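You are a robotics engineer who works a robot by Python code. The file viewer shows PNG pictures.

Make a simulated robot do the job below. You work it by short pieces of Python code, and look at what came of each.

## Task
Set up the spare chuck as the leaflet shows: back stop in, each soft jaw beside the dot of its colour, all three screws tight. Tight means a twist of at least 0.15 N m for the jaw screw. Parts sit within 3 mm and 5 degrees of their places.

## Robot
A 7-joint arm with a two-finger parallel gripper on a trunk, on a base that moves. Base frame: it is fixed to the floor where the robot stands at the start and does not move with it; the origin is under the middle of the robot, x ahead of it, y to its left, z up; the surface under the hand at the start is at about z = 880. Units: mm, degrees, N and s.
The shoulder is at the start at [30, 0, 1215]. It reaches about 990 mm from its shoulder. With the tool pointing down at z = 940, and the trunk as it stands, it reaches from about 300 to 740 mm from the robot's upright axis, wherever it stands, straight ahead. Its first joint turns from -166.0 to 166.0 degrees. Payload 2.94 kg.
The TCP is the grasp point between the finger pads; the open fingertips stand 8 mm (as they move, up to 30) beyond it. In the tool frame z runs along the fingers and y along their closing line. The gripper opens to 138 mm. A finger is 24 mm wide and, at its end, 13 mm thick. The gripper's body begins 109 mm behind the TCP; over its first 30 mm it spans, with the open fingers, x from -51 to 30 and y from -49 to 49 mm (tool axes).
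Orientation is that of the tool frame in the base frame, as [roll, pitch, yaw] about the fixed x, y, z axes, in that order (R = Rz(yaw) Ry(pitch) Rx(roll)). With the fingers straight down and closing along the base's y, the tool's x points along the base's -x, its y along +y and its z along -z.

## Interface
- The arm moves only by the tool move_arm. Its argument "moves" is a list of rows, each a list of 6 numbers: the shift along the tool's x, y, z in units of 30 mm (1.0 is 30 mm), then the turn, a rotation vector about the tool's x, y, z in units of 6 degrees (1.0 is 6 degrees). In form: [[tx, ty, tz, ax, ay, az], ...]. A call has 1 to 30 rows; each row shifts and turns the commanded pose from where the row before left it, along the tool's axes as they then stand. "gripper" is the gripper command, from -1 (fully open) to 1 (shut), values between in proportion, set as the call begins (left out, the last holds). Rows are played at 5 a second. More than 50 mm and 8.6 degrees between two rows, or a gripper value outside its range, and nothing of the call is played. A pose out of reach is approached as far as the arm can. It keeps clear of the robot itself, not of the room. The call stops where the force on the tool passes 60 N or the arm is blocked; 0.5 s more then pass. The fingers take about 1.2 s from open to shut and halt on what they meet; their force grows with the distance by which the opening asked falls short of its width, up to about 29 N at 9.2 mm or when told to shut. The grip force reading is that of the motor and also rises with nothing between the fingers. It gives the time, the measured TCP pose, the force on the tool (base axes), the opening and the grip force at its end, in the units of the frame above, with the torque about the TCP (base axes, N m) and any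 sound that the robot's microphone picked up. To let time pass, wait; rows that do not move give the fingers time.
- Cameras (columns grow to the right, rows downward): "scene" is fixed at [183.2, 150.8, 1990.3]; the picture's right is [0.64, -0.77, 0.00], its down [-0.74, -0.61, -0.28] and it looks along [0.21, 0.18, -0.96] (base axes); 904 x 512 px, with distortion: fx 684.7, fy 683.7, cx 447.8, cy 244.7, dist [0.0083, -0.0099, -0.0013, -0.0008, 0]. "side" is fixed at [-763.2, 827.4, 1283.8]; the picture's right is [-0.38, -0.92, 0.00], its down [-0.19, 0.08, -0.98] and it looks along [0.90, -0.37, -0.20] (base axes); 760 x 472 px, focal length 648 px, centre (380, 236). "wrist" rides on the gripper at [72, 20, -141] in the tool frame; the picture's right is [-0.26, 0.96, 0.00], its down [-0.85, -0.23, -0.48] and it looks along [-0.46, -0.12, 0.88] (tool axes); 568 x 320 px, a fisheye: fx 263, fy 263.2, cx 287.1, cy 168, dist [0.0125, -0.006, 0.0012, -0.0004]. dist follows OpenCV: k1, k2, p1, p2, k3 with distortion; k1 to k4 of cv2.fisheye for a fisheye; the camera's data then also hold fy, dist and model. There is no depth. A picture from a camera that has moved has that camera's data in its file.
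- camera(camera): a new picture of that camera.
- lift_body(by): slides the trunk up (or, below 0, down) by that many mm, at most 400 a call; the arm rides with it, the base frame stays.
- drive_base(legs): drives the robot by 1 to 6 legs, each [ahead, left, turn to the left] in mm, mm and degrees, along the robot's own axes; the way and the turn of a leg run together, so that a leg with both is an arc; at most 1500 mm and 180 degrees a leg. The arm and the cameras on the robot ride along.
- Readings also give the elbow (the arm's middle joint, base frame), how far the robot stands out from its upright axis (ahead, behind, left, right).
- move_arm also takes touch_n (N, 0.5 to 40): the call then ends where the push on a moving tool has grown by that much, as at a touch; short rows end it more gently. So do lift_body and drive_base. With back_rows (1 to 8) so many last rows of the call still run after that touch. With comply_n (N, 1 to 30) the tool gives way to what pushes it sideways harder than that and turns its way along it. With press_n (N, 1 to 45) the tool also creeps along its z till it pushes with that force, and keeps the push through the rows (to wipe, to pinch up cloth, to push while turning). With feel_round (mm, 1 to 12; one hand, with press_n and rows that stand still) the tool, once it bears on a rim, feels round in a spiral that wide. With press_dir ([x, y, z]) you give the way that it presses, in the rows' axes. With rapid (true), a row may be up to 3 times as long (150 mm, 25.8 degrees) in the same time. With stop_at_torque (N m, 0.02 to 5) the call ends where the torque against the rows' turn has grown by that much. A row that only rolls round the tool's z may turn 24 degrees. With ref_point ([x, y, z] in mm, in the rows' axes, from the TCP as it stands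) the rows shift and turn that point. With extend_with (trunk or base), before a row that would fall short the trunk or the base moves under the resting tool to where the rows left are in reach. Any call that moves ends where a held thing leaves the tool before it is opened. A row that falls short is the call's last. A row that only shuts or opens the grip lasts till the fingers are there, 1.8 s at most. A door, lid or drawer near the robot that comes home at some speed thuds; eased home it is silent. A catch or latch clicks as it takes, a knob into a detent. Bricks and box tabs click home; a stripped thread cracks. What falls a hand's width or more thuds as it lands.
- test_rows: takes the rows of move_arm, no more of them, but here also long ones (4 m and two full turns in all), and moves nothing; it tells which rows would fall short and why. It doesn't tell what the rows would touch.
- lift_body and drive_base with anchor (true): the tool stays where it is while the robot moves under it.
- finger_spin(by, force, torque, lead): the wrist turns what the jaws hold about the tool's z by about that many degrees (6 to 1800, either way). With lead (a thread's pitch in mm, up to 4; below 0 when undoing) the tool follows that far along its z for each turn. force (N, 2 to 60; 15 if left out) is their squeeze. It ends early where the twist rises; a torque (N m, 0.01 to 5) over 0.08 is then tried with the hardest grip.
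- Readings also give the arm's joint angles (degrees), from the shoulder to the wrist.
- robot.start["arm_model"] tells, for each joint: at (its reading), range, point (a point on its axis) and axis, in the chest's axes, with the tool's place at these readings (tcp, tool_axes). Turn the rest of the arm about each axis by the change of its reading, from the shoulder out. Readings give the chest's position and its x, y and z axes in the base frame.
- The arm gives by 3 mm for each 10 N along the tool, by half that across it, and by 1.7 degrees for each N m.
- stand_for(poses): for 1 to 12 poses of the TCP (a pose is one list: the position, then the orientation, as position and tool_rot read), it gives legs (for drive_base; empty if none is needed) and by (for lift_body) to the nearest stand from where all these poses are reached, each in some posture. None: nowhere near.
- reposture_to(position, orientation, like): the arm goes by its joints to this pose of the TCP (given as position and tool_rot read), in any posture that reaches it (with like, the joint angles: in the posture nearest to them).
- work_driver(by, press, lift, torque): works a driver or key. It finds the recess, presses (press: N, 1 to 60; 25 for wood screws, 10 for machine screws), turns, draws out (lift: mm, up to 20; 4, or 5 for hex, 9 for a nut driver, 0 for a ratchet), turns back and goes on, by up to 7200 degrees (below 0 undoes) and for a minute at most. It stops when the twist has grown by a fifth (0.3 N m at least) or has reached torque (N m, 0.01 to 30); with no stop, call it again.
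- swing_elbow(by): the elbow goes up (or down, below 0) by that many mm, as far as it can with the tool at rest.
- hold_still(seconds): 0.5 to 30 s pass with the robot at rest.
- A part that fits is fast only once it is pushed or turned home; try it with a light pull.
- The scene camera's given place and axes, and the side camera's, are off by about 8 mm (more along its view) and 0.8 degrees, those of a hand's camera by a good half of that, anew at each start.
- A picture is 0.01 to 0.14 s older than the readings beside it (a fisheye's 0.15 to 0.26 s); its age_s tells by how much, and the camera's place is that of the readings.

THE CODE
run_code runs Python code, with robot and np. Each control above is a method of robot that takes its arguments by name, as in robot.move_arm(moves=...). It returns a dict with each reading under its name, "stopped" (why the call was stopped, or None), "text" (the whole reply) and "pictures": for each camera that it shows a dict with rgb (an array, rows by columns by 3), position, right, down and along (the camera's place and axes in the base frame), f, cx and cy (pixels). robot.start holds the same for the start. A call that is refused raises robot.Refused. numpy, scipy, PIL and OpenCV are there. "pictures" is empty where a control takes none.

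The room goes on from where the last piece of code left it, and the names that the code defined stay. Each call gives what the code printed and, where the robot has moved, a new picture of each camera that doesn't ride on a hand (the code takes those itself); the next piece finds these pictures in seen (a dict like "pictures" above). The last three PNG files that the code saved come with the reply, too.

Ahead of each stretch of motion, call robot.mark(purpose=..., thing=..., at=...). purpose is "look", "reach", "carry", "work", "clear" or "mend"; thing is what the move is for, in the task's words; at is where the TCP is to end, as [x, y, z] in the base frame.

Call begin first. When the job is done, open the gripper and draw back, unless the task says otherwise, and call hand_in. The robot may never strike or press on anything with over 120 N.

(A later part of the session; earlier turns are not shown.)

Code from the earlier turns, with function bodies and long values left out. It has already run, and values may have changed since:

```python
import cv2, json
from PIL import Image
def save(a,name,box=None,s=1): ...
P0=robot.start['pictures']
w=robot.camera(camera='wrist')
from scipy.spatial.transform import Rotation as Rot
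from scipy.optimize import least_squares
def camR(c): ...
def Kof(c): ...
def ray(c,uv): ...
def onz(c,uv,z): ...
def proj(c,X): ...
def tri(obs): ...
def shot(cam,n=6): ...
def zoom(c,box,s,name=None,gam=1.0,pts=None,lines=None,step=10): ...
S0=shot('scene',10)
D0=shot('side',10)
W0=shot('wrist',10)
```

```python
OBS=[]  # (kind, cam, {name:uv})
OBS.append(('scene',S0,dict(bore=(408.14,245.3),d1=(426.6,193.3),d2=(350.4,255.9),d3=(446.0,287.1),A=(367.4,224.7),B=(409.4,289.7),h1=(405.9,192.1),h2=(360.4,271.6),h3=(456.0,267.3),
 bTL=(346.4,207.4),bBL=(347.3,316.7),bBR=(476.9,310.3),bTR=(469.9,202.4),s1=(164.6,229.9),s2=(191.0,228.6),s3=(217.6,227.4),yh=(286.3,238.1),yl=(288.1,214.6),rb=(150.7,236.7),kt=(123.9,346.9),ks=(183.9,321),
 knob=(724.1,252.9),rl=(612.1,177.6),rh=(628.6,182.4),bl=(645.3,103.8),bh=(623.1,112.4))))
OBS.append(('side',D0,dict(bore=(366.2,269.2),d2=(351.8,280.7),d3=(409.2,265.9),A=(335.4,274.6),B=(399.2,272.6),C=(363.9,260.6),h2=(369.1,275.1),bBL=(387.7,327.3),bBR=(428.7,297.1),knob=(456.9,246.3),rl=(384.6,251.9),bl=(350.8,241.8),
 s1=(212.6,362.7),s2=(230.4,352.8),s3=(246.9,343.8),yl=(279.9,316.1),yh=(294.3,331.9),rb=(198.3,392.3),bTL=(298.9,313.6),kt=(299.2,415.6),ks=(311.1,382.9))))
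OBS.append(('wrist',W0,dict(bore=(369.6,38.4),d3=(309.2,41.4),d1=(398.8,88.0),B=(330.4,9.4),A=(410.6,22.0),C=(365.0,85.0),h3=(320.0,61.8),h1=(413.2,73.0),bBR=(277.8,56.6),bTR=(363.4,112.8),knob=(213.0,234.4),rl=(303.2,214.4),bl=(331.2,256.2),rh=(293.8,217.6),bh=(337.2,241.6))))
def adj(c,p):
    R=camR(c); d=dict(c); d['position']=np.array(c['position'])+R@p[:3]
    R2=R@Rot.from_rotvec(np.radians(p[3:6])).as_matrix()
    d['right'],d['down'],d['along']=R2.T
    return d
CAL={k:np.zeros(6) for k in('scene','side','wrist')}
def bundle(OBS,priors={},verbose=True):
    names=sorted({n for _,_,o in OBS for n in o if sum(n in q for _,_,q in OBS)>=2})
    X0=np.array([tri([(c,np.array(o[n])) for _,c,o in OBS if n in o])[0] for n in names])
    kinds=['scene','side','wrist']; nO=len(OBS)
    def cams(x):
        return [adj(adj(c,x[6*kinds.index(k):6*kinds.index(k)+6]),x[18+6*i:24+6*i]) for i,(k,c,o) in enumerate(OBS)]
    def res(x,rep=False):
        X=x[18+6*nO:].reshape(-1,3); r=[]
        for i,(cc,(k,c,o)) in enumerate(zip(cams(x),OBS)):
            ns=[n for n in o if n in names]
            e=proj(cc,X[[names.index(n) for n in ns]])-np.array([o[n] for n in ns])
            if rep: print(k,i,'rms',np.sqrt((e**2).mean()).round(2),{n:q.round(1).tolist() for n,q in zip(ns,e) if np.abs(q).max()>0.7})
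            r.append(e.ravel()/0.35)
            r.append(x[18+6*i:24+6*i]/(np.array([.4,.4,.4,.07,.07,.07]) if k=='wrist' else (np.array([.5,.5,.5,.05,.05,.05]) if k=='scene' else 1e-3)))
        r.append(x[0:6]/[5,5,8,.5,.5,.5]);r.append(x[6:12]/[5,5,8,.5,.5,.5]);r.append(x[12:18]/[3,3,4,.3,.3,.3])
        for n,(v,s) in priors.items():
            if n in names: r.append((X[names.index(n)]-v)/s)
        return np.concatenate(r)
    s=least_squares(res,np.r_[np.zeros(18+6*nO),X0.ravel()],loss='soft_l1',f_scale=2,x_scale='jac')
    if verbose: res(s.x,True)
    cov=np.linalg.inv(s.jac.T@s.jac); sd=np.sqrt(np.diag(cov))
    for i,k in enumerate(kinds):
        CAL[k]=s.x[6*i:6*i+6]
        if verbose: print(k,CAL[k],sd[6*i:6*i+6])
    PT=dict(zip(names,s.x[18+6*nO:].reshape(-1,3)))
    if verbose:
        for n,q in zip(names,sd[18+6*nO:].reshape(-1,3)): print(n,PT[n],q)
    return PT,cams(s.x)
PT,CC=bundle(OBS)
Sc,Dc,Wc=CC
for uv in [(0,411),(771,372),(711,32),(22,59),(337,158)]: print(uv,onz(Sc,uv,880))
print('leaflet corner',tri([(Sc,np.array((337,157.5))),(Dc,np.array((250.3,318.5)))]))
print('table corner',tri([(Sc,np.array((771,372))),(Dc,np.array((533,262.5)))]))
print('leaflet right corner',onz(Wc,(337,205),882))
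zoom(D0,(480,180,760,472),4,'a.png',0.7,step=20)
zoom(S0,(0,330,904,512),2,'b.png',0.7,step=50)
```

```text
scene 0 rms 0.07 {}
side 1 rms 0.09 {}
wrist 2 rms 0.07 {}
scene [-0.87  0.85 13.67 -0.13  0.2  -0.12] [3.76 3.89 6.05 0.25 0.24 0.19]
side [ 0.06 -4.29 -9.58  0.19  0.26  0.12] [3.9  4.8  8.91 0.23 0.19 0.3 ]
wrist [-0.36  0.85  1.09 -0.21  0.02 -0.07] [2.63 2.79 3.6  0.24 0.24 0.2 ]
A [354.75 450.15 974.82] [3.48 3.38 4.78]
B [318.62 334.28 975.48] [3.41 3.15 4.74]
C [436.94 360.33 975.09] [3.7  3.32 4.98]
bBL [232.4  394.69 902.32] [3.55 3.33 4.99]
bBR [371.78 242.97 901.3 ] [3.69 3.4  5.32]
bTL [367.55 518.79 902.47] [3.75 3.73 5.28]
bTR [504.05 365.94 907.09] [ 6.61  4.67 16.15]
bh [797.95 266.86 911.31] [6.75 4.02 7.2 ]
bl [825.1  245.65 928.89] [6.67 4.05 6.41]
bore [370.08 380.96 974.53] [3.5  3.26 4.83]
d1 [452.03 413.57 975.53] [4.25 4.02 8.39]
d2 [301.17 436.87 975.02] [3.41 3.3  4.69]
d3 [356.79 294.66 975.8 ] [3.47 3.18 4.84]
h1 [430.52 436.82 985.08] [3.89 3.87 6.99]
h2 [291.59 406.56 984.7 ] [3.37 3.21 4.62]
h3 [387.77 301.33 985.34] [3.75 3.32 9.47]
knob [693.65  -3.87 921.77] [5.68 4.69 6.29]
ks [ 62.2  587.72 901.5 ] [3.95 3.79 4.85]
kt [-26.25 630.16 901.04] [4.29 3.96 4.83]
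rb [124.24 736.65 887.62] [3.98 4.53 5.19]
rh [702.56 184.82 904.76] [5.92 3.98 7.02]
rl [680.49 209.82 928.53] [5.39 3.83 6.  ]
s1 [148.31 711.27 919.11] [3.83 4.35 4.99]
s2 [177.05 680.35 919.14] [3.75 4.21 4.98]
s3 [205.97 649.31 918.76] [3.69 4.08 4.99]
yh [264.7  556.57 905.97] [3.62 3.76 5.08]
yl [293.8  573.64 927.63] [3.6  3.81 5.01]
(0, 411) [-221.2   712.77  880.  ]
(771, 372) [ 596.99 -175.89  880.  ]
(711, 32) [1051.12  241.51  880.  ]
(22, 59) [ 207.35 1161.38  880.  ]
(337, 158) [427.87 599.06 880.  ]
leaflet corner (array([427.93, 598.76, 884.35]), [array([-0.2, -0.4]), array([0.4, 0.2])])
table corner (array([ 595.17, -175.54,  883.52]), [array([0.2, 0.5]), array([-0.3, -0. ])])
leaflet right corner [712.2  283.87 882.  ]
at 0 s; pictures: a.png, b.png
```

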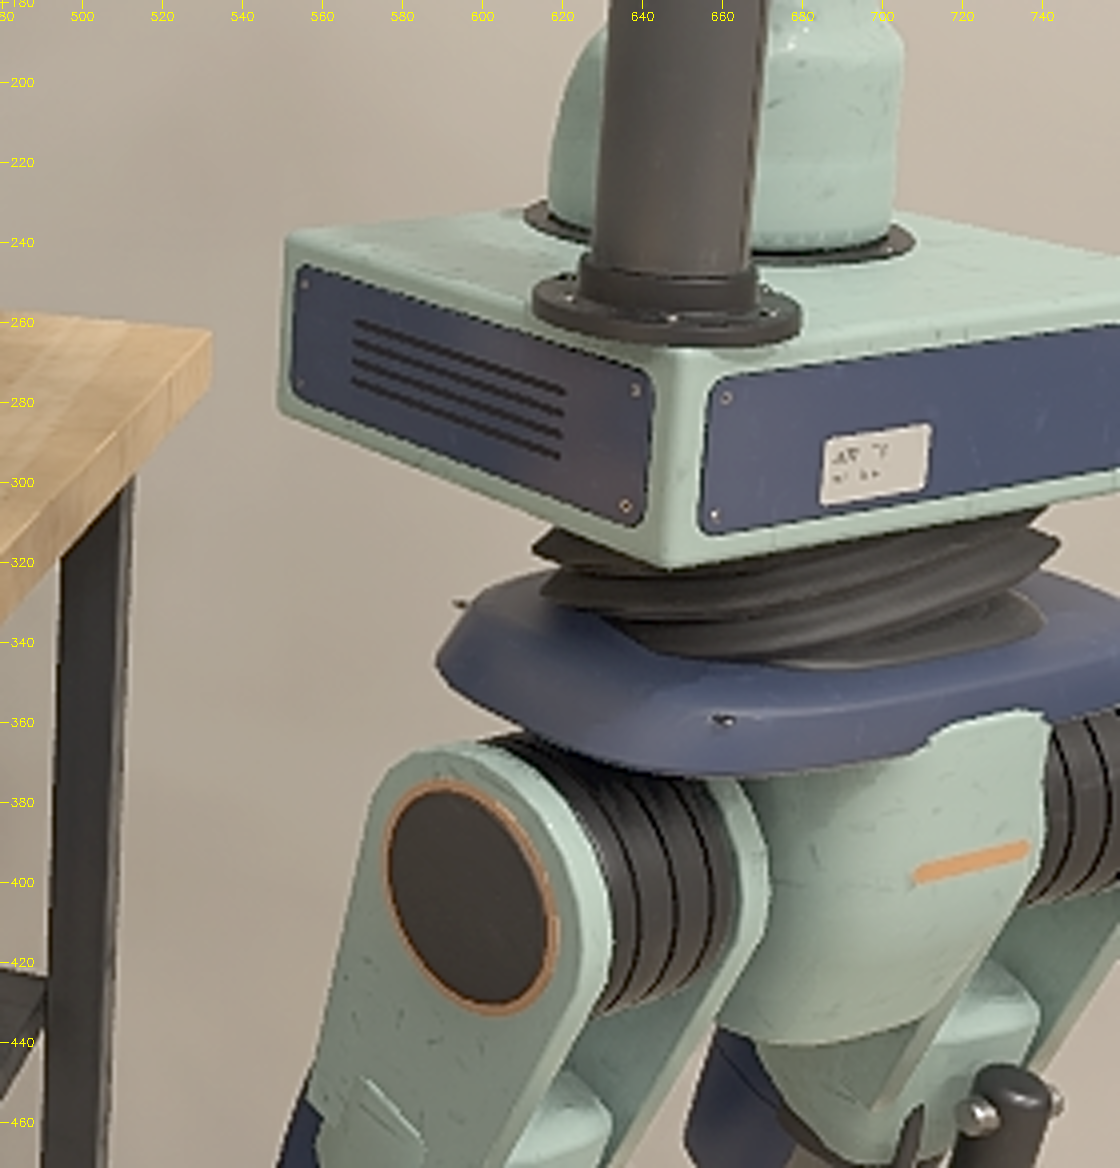

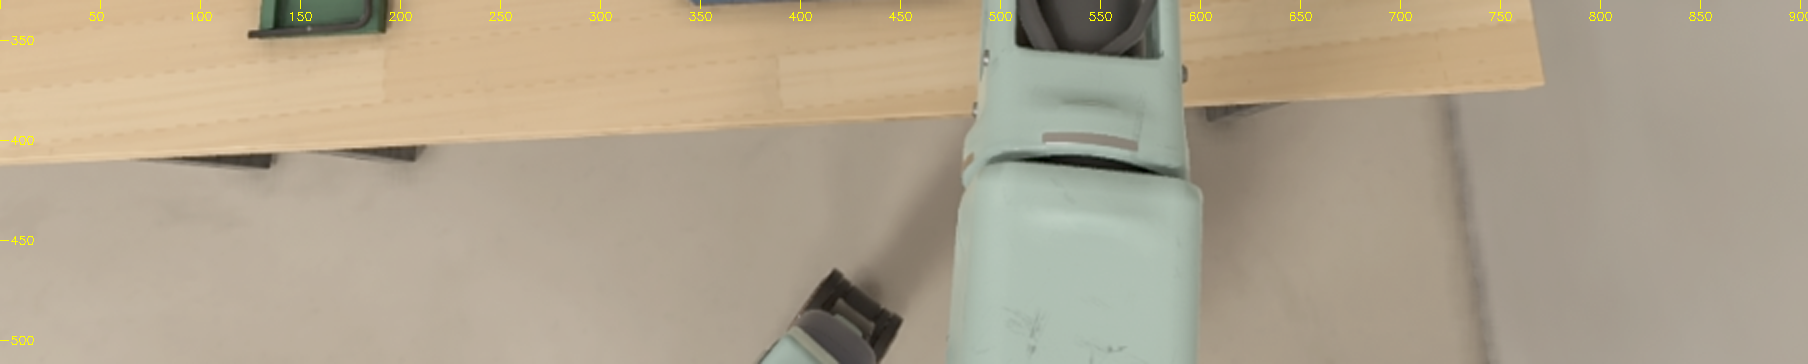

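```python
def pose(p,psi): return [float(p[0]),float(p[1]),float(p[2]),180.,0.,float((psi+180)%360-180)]
Q=dict(stop=pose((694,-4,915),180),chuck=pose((370,381,1000),200),red=pose((683,207,915),131),blue=pose((822,248,915),142),yel=pose((290,571,915),210),s1=pose((148,711,915),222),
 pr=pose((408,415,1015),222.6),pb=pose((381,331,1015),282.6),py=pose((321,396,1015),162.6))
for ks in [['stop','chuck'],['red','pr'],['blue'],['blue','pb'],['stop','chuck','red','pr','blue','pb'],['stop','chuck','red','pr','blue','pb','yel','py'],['yel','py','s1','pr','pb'],list(Q)]:
    try:
        r=robot.stand_for(poses=[Q[k] for k in ks]); print(ks,r['text'])
    except Exception as e: print(ks,e)
print('leaflet top L',tri([(Sc,np.array((313.5,0))),(Dc,np.array((186,185)))]))
for uv in [(183,179.5),(300.5,162)]:
    d=ray(Dc,uv);o=Dc['position'];t=np.array([.677,-.736,0]);n=np.array([.736,.677,0])
    for tt in(-151,273):
        X=o+d*(tt-o@t)/(d@t);print(uv,tt,X,X@n)
print(onz(Sc,(415,465),20),onz(Sc,(451,490),20))
print([onz(Sc,uv,0)@np.array([t,n]).T for uv in [(134,413),(208,409),(604,390)]])
```

```text
['stop', 'chuck'] legs: [[150.0, -75.0, 0.0]]
by: 0.0
['red', 'pr'] legs: [[150.0, -75.0, 0.0]]
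by: 0.0
['blue'] legs: [[300.0, -225.0, 0.0], [0.0, 0.0, 30.0]]
by: 0.0
['blue', 'pb'] legs: [[300.0, -225.0, 0.0], [0.0, 0.0, 30.0]]
by: 0.0
['stop', 'chuck', 'red', 'pr', 'blue', 'pb'] legs: [[300.0, -225.0, 0.0], [0.0, 0.0, 30.0]]
by: 0.0
['stop', 'chuck', 'red', 'pr', 'blue', 'pb', 'yel', 'py'] legs: None
by: None
['yel', 'py', 's1', 'pr', 'pb'] legs: [[0.0, 150.0, 0.0]]
by: 0.0
['stop', 'chuck', 'red', 'blue', 'yel', 's1', 'pr', 'pb', 'py'] legs: None
by: None
leaflet top L (array([ 531.61,  689.64, 1134.13]), [array([-1.7, -2.6]), array([1.8, 1.1])])
(183, 179.5) -151 [ 535.3   697.55 1147.04] 866.2258761900641
(183, 179.5) 273 [1099.16  640.13 1085.37] 1242.3501849067632
(300.5, 162) -151 [ 338.79  516.79 1190.36] 599.2167131805875
(300.5, 162) 273 [ 817.83  381.35 1147.38] 860.0953794229193
[ 85.73 176.74  20.  ] [98.92 60.32 20.  ]
[array([-852.17,  360.19]), array([-646.74,  360.98]), array([469.33, 358.15])]
at 0 s; pictures: scene, side
```

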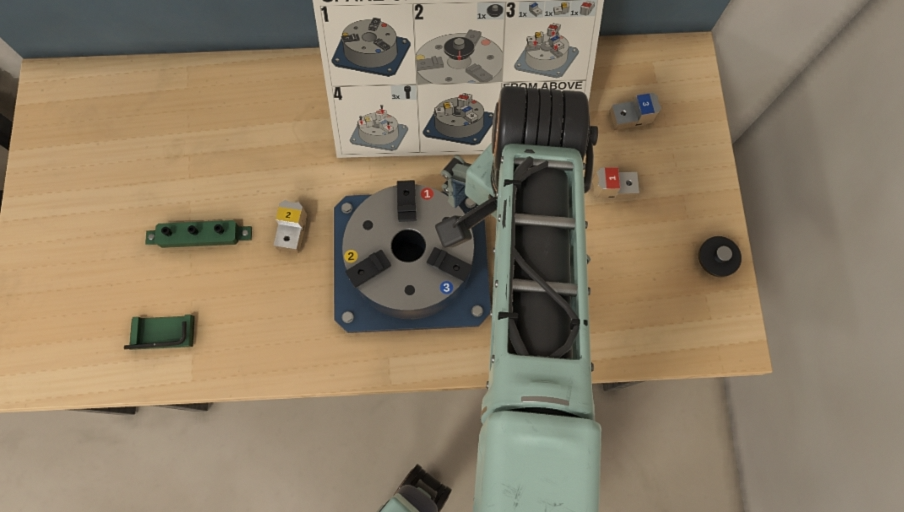

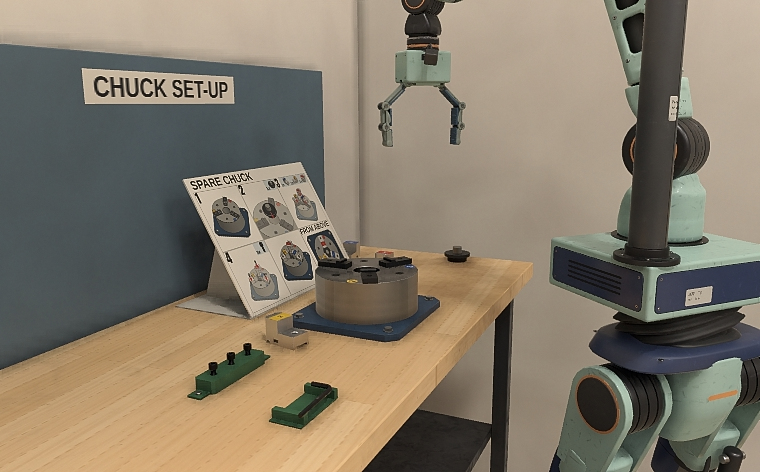

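```python
from scipy.spatial.transform import Slerp
LAST=robot.start
def show(r):
    global LAST; LAST=r
    print('pos',r['position'],'rot',r['tool_rot'],'F',r['ft_force'],'T',r['ft_torque'],'w',r['gripper_width'],'ff',r['finger_force'],'stopped',r['stopped'],'t',r['time_s'])
    keys=('time_s','position','tool_rot','ft_','gripper_width','finger_force','elbow','trunk','robot x','stands','chest')
    print('   ',' | '.join(l for l in r['text'].split('\n') if not l.startswith(keys)))
    return r
def Rt(r): return Rot.from_euler('xyz',r['tool_rot'],degrees=True)
def Rd(psi): return Rot.from_euler('xyz',[180,0,psi],degrees=True)
def gcmd(w): return float(np.clip(1-2*w/138.2,-1,1))
robot.mark(purpose='reach',thing='back stop',at=[694,-4,937])
r=show(robot.drive_base(legs=[[264,-164,0]]))
print(r['text'])
S1=shot('scene',8);D1=shot('side',8);W1=shot('wrist',8)
print({a:b for a,b in S1.items() if a!='rgb'})
zoom(W1,(0,0,568,320),3,'a.png',0.7,step=20)
```

```text
pos [678.6, 85.5, 1213.6] rot [179.9, 0.0, 179.9] F [0.2, 0.7, 0.8] T [-0.02, 0.01, 0.0] w 138.2 ff 0.0 stopped None t 2.4
    joint angles: [-23.9, 12.9, 10.6, 94.8, -2.5, 72.5, 35.0]
time_s: 2.4
position: [678.6, 85.5, 1213.6]
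tool_rot: [179.9, 0.0, 179.9]
ft_force: [0.2, 0.7, 0.8]
ft_torque: [-0.02, 0.01, 0.0]
gripper_width: 138.2
finger_force: 0.0
joint angles: [-23.9, 12.9, 10.6, 94.8, -2.5, 72.5, 35.0]
elbow: [394.1, -113.8, 1559.7]
trunk travel left (down, up): [-435.0, 18.0]
robot x, y, heading: [264.9, -160.4, -0.3]
stands out: [465.0, 283.0, 341.0, 283.0]
chest position: [263.2, -163.0, 1215.0]
chest axes: [[1.0, -0.0001, -0.0001], [0.0001, 1.0, 0.0001], [0.0001, -0.0001, 1.0]]
{'position': array([ 183.2,  150.8, 1990.3]), 'right': array([ 0.64, -0.77,  0.  ]), 'down': array([-0.74, -0.61, -0.28]), 'along': array([ 0.21,  0.18, -0.96]), 'f': 684.7, 'cx': 447.8, 'cy': 244.7, 'fy': 683.7, 'dist': array([ 0.01, -0.01, -0.  , -0.  ,  0.  ]), 'model': 'radial', 'age_s': 0.109}
at 2 s; pictures: scene, side, a.png
```

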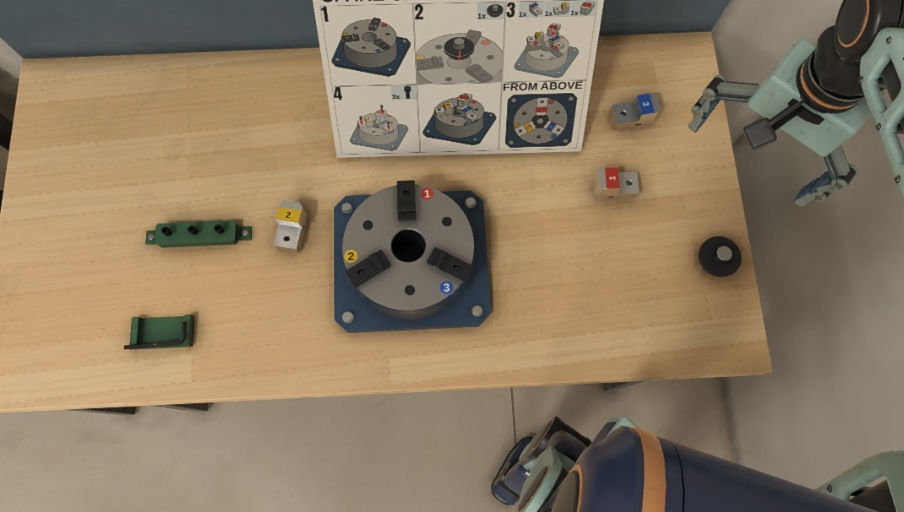

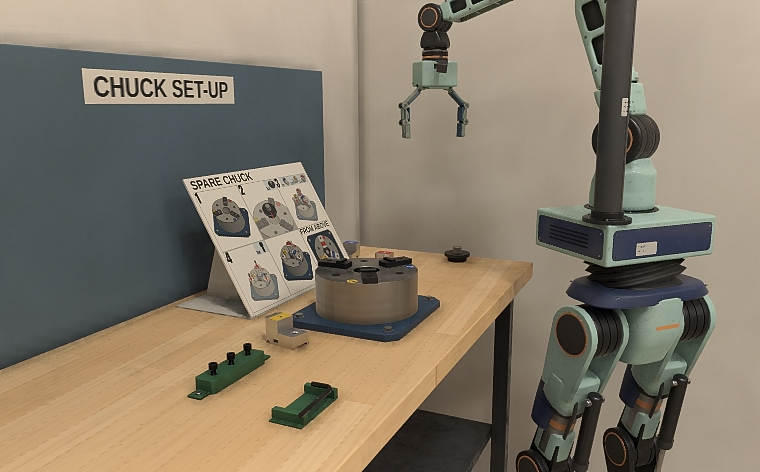

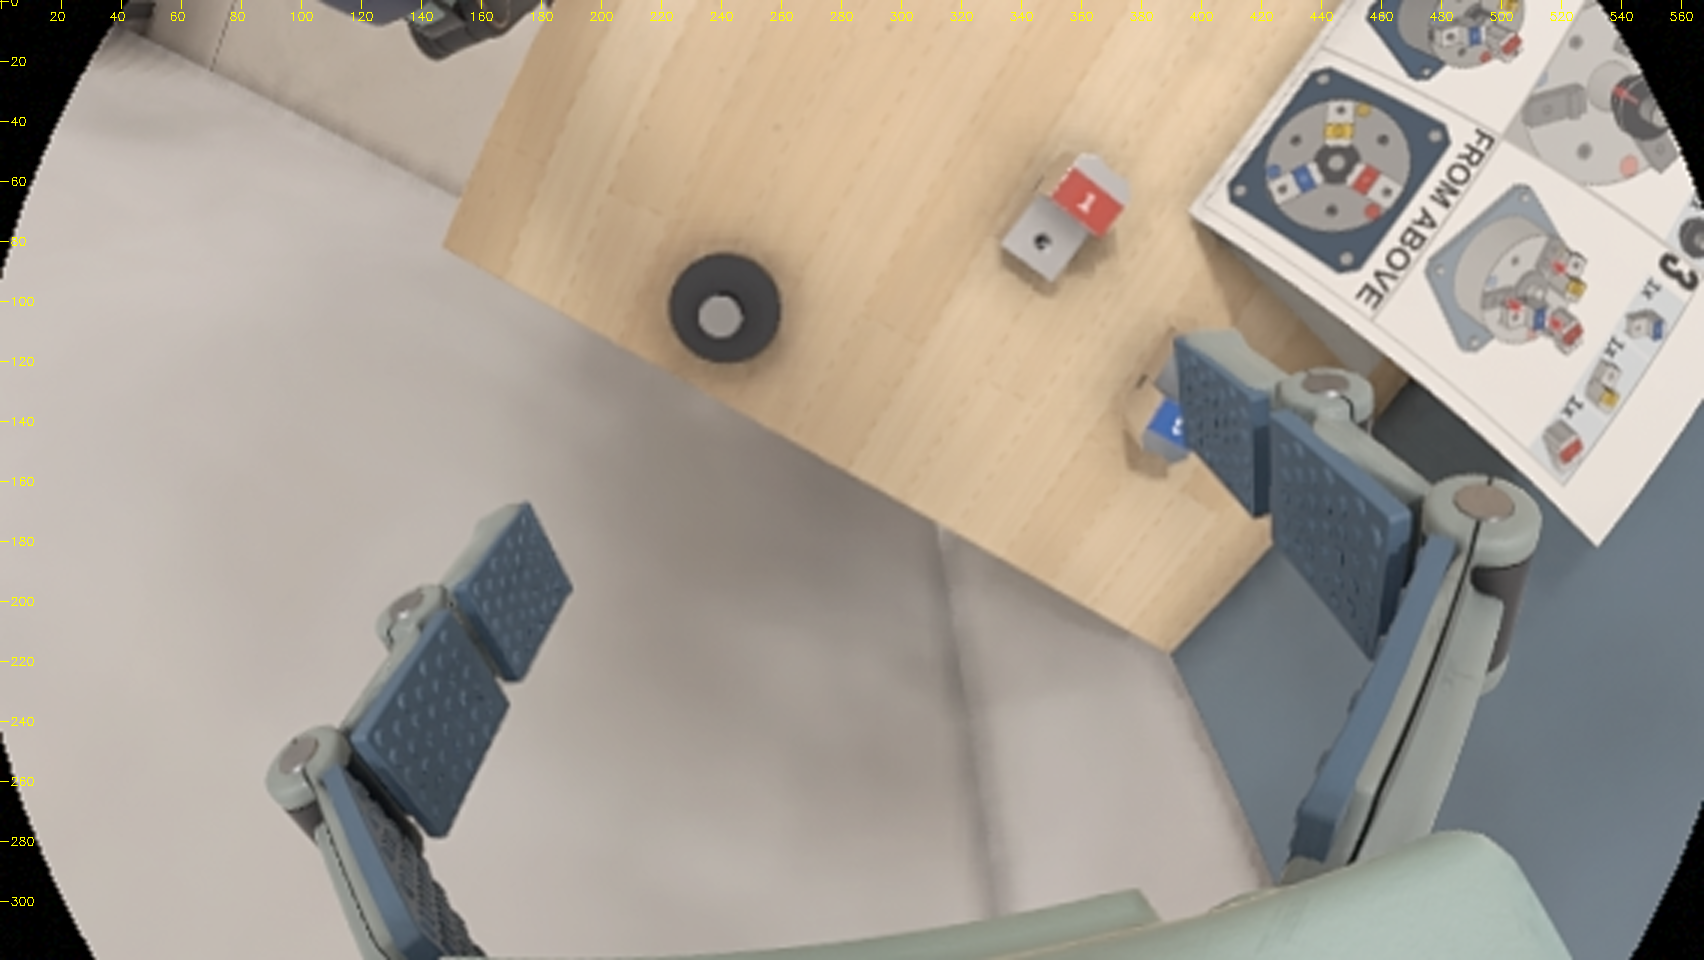

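```python
def blob(c,uv,rad,it=3):
    # subpixel centre of a roughly elliptic blob by radial edges
    g=c['rgb'].astype(np.float32); uv=np.array(uv,float)
    for _ in range(it):
        P=[]
        for a in np.linspace(0,2*np.pi,36,endpoint=False):
            d=np.array([np.cos(a),np.sin(a)]); s=np.arange(rad*0.65,rad*1.35,0.1)
            q=(uv+s[:,None]*d).astype(np.float32)
            f=lambda o:cv2.remap(g,(q[:,0]+o*d[0])[None].astype(np.float32),(q[:,1]+o*d[1])[None].astype(np.float32),cv2.INTER_CUBIC)[0]
            e=np.linalg.norm(f(.5)-f(-.5),axis=1); P.append(q[e.argmax()])
        P=np.array(P,np.float32); el=cv2.fitEllipse(P); uv=np.array(el[0])
    return tuple(uv.round(2)),np.array(el[1]).round(2)
print(blob(S1,(447,222),5),blob(S1,(470,202),5.3),blob(S1,(724,253),7.7),blob(W1,(240,105),7.3),blob(S1,(408,245),16.6))
OBS[0][2].update(C=blob(S1,(447,222),5)[0],bTR=blob(S1,(470,202),5.3)[0],tc=(771.3,372.3))
OBS[1][2].update(tc=(532.7,262.5))
OBS.append(('wrist',W1,dict(knob=blob(W1,(240,105),7.3)[0],rl=(362.3,66.8),rh=(347.0,79.9),tc=(147.2,81.2))))
PT,CC=bundle(OBS,verbose=False);print(CAL,PT['knob'],PT['bore'],PT['tc'])
def rows_from(p0,R0,poses):
    rows=[];p=np.array(p0,float);R=R0
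    for q,Rq in poses:
        rows.append(np.r_[R.inv().apply(np.array(q)-p)/30,np.degrees((R.inv()*Rq).as_rotvec())/6].tolist()); p=np.array(q,float);R=Rq
    return rows
def plan(p0,R0,wps,R1,v=40,w=8,blend=45,rspan=(0,1),tail=0,dpsi=None):
    P=[np.array(p0,float)]+[np.array(q,float) for q in wps]
    pts=[P[0]]
    for i in range(1,len(P)-1):
        a=P[i-1]-P[i];b=P[i+1]-P[i];la=np.linalg.norm(a);lb=np.linalg.norm(b)
        da=min(blend,la*.5);db=min(blend,lb*.5)
        for s in np.linspace(0,1,15): pts.append(P[i]+a/la*da*(1-s)**2+b/lb*db*s**2)
    pts.append(P[-1]);pts=np.array(pts)
    L=np.r_[0,np.cumsum(np.linalg.norm(np.diff(pts,axis=0),axis=1)+1e-9)]
    rv=(R1*R0.inv()).as_rotvec()
    for n in range(1,200):
        u=np.arange(1,n+1)/n
        ta=min(.5,2.5/n); vm=1/(1-ta)
        s=np.where(u<ta,vm*u**2/2/ta,np.where(u>1-ta,1-vm*(1-u)**2/2/ta,vm*(u-ta/2)))
        q=np.array([np.interp(s*L[-1],L,pts[:,k]) for k in range(3)]).T
        f=np.clip((s-rspan[0])/(rspan[1]-rspan[0]),0,1)
        rows=rows_from(p0,R0,[(q[i],Rot.from_rotvec(rv*f[i])*R0) for i in range(n)])
        a=np.array(rows)
        if np.linalg.norm(a[:,:3],axis=1).max()*30<=v and np.linalg.norm(a[:,3:],axis=1).max()*6<=w: break
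    return rows+[[0.]*6]*tail
def go(wps,psi,grip=None,test=False,v=40,w=8,blend=45,rspan=(0,1),tail=0,**kw):
    R1=psi if isinstance(psi,Rot) else Rd(psi)
    rows=plan(LAST['position'],Rt(LAST),wps,R1,v,w,blend,rspan,tail)
    if test: print(len(rows),robot.test_rows(moves=rows[:30])['text']); return
    assert len(rows)<=30,len(rows)
    if grip is not None: kw['gripper']=gcmd(grip)
    return show(robot.move_arm(moves=rows,**kw))
k=PT['knob']
go([(k[0],k[1],1040),(k[0],k[1],985)],180,test=True)
go([(k[0],k[1],1040),(k[0],k[1],985)],180,grip=46)
W2=shot('wrist',8);D2=shot('side',8);S2=shot('scene',8);R2=LAST
zoom(W2,(130,20,450,260),5,'a.png',0.7,step=20)
zoom(D2,(410,160,510,270),10,'b.png',0.7)
```

```text
((np.float64(446.47), np.float64(221.09)), array([ 9.4 , 10.12])) ((np.float64(470.12), np.float64(202.31)), array([10.61, 10.75])) ((np.float64(723.98), np.float64(252.92)), array([14.35, 15.7 ])) ((np.float64(239.54), np.float64(105.07)), array([13.52, 14.23])) ((np.float64(407.87), np.float64(245.42)), array([32.63, 34.57]))
{'scene': array([-1.01, -0.08, 11.77, -0.15,  0.24, -0.17]), 'side': array([  0.77,  -3.2 , -10.59,   0.24,   0.22,   0.14]), 'wrist': array([-0.38,  0.94,  1.01, -0.3 ,  0.03, -0.05])} [695.56  -4.62 921.62] [370.87 380.96 974.35] [ 597.69 -176.89  882.91]
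9 every row is in reach
pos [695.4, -5.5, 985.4] rot [180.0, -0.3, -180.0] F [-0.8, 0.1, -0.6] T [0.02, 0.01, 0.01] w 45.5 ff 0.1 stopped None t 4.5
    joint angles: [-16.7, 27.7, 5.8, 116.1, -4.4, 36.6, 25.3] | joints allow a turn about the tool's z of: [200.0, -250.0]
at 5 s; pictures: scene, side, a.png, b.png
```

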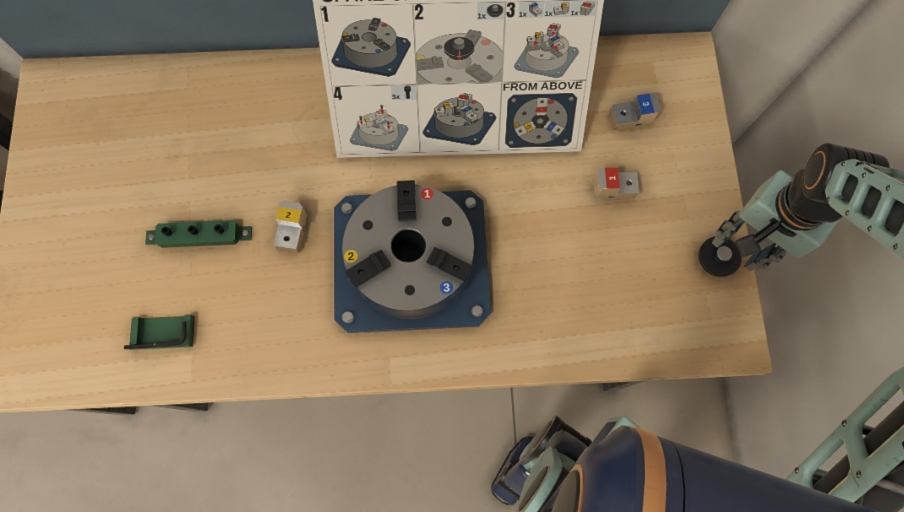

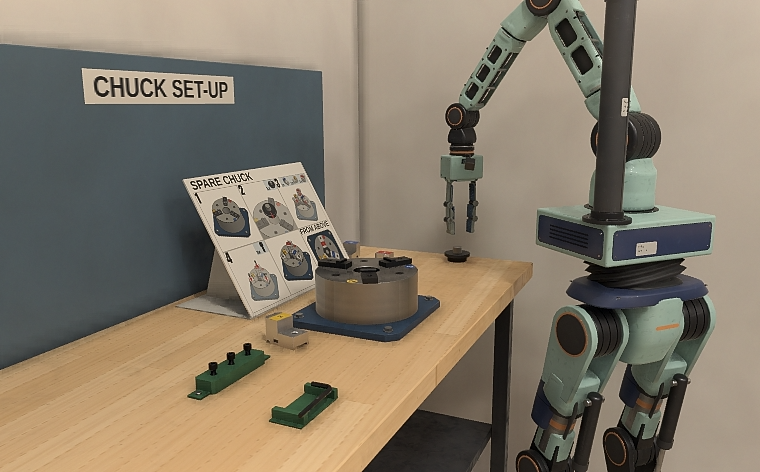

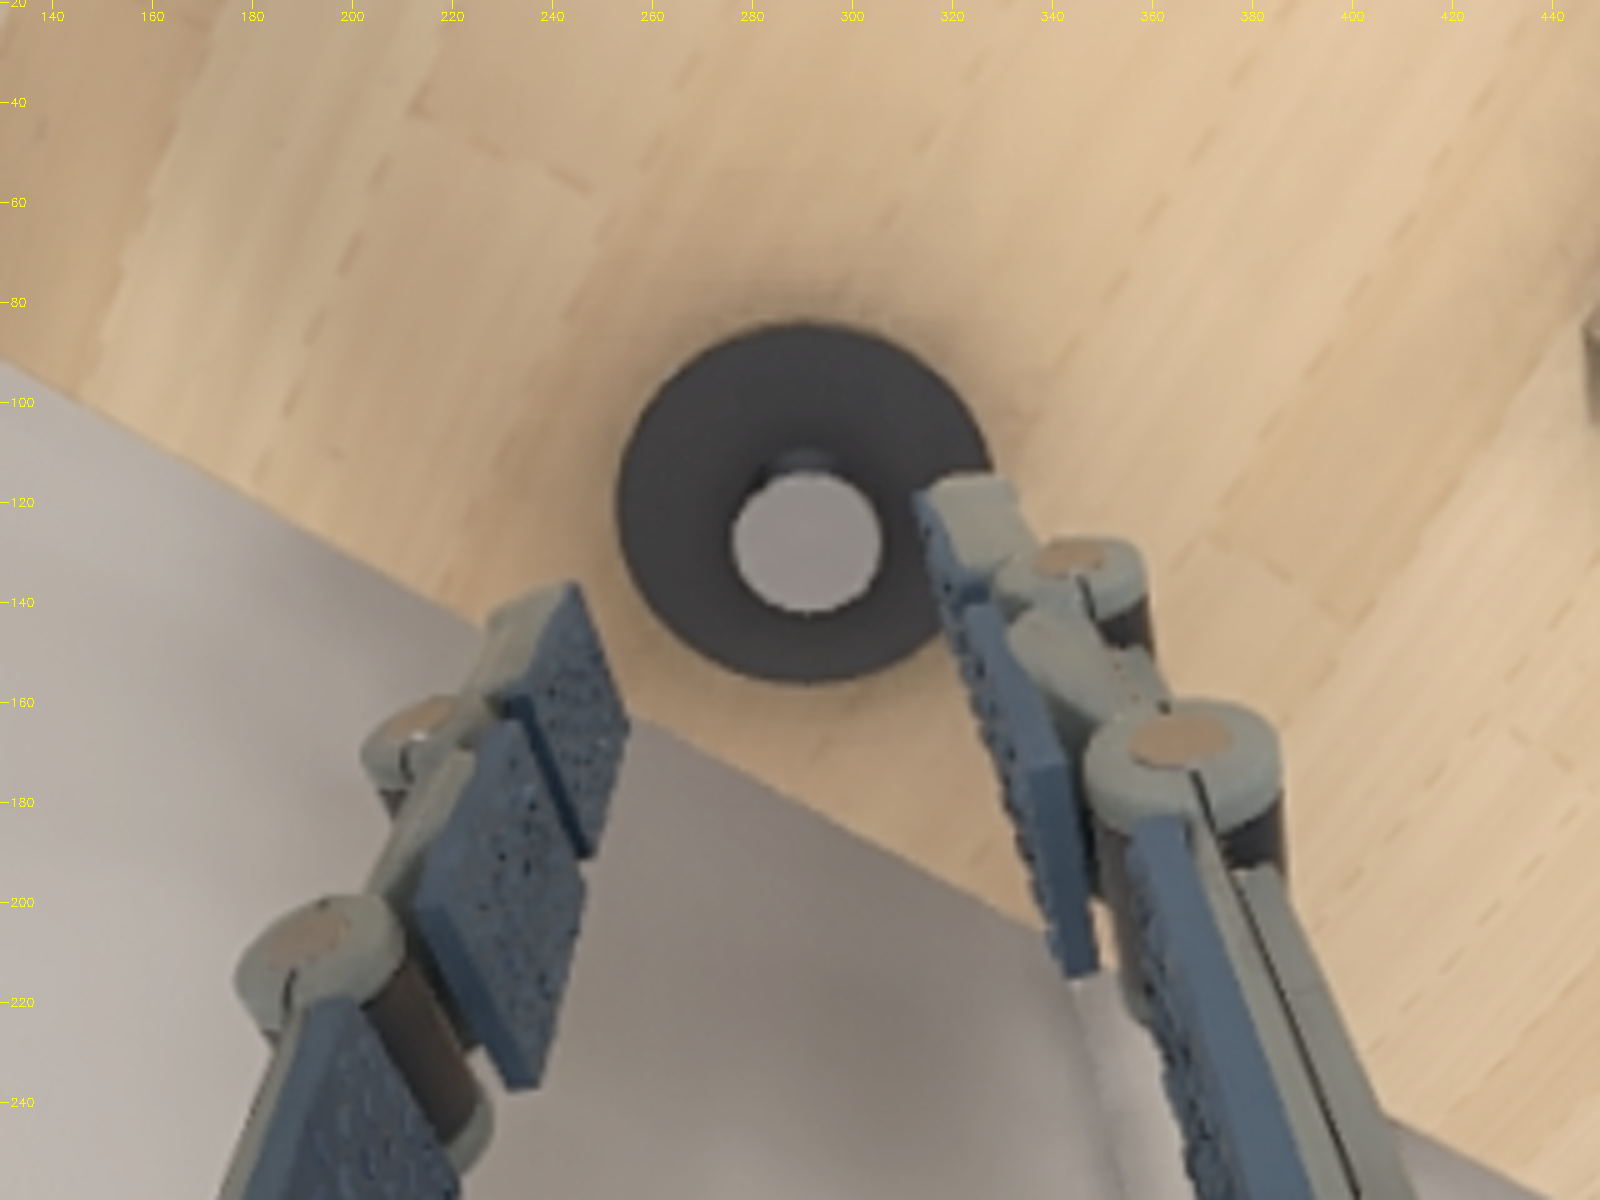

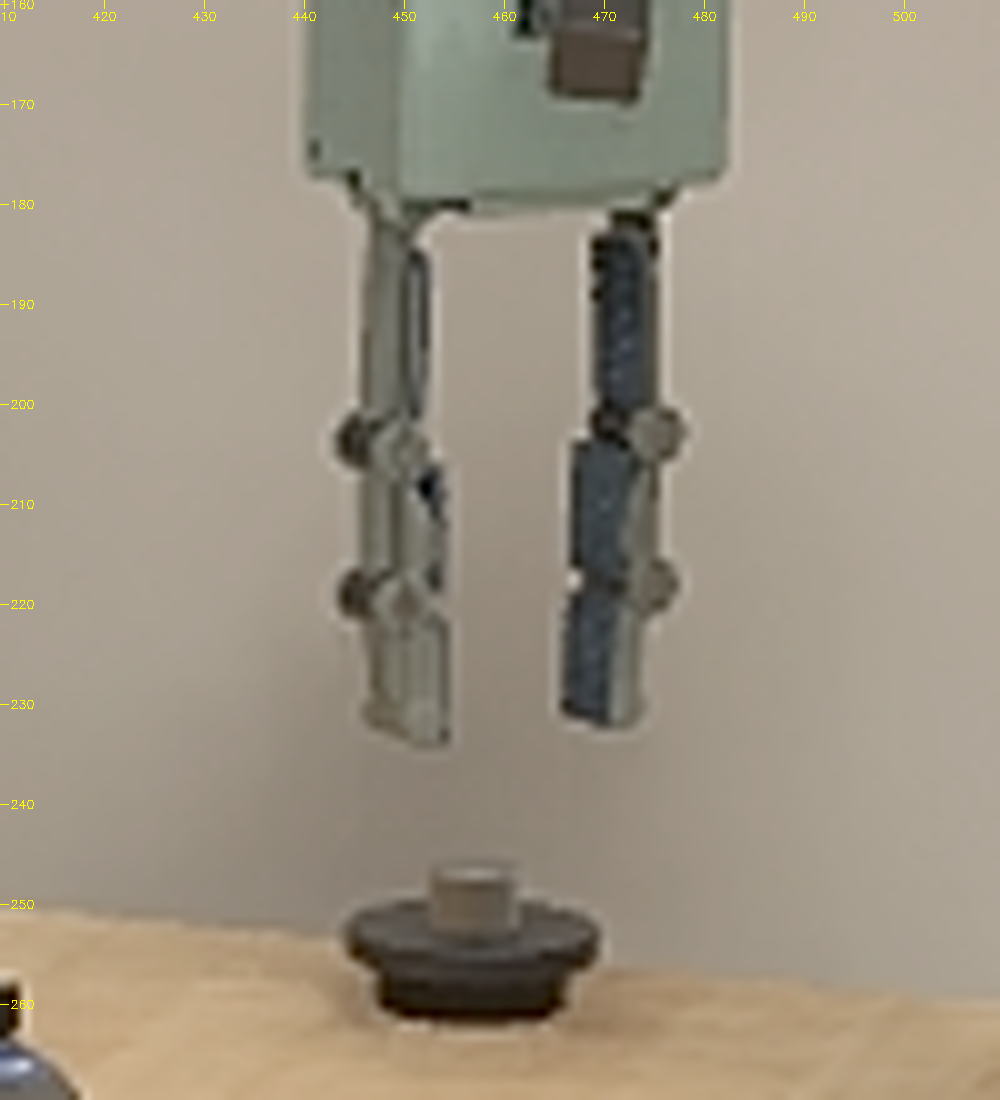

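```python
def toolcam(c,r):
    R=Rt(r).as_matrix(); d=dict(c); d['position']=R.T@(np.array(c['position'])-r['position'])
    for k in('right','down','along'): d[k]=R.T@np.array(c[k])
    return d
for W,r in((W0,robot.start),(W2,R2)):
    T=toolcam(W,r);print(T['position'],[T[k].round(4).tolist() for k in('right','down','along')])
kb=blob(W2,(291,128),14.5);print(kb)
OBS.append(('wrist',W2,dict(knob=kb[0])))
Wc2=adj(W2,CAL['wrist'])
print('knob',onz(Wc2,kb[0],921.6), [ (n,proj(Wc2,PT[n])) for n in('rl','rh','bl','bh','tc')])
T=toolcam(Wc2,R2)
def ony(c,uv,y):
    d=ray(c,uv);return c['position']+d*(y-c['position'][1])/d[1]
for uv,y in [((244.8,135.6),-22.75),((255.5,163.5),-22.75),((312,117.7),22.75)]:
    print(ony(T,uv,y),onz(T,uv,29.5))
for uv,y in [((175.2,167.0),-69.1),((190.3,195.7),-69.1),((390.8,112.8),69.1),((394,148),69.1)]:
    print(ony(T,uv,y),onz(T,uv,8))
Dc=adj(D2,CAL['side'])
print(proj(Dc,Rt(R2).apply([[12,22.75,30],[12,-22.75,30],[-12,-22.75,30]])+R2['position']))
zoom(W2,(0,0,568,320),3,'a.png',0.7,step=20)
zoom(W2,(420,40,540,190),8,'b.png',0.7)
```

```text
[  73.43   20.02 -141.07] [[-0.2598, 0.9657, 0.001], [-0.8495, -0.2281, -0.4758], [-0.4592, -0.1244, 0.8796]]
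[  73.54   19.6  -141.52] [[-0.2613, 0.9652, 0.0002], [-0.8477, -0.2294, -0.4781], [-0.4616, -0.1251, 0.8782]]
((np.float64(291.05), np.float64(128.08)), array([27.65, 29.25]))
knob [696.25  -3.11 921.6 ] [('rl', array([506.36,  71.46])), ('rh', array([474.5 ,  90.31])), ('bl', array([514.68, 188.28])), ('bh', array([521.27, 158.58])), ('tc', array([108.73,  78.35]))]
[ 20.37 -22.75  11.83] [ 14.36 -27.56  29.5 ]
[ -0.98 -22.75  13.21] [ -8.72 -27.15  29.5 ]
[-41.83  22.75 197.25] [14.8  20.83 29.5 ]
[ 18.3  -69.1   -3.57] [ 13.75 -76.5    8.  ]
[ -4.67 -69.1   -3.06] [-10.85 -76.15   8.  ]
[14.01 69.1   7.6 ] [13.85 69.24  8.  ]
[-10.81  69.1    8.04] [-10.78  69.09   8.  ]
[[452.19 235.26]
 [467.4  233.92]
 [462.82 232.35]]
at 5 s; pictures: a.png, b.png
```

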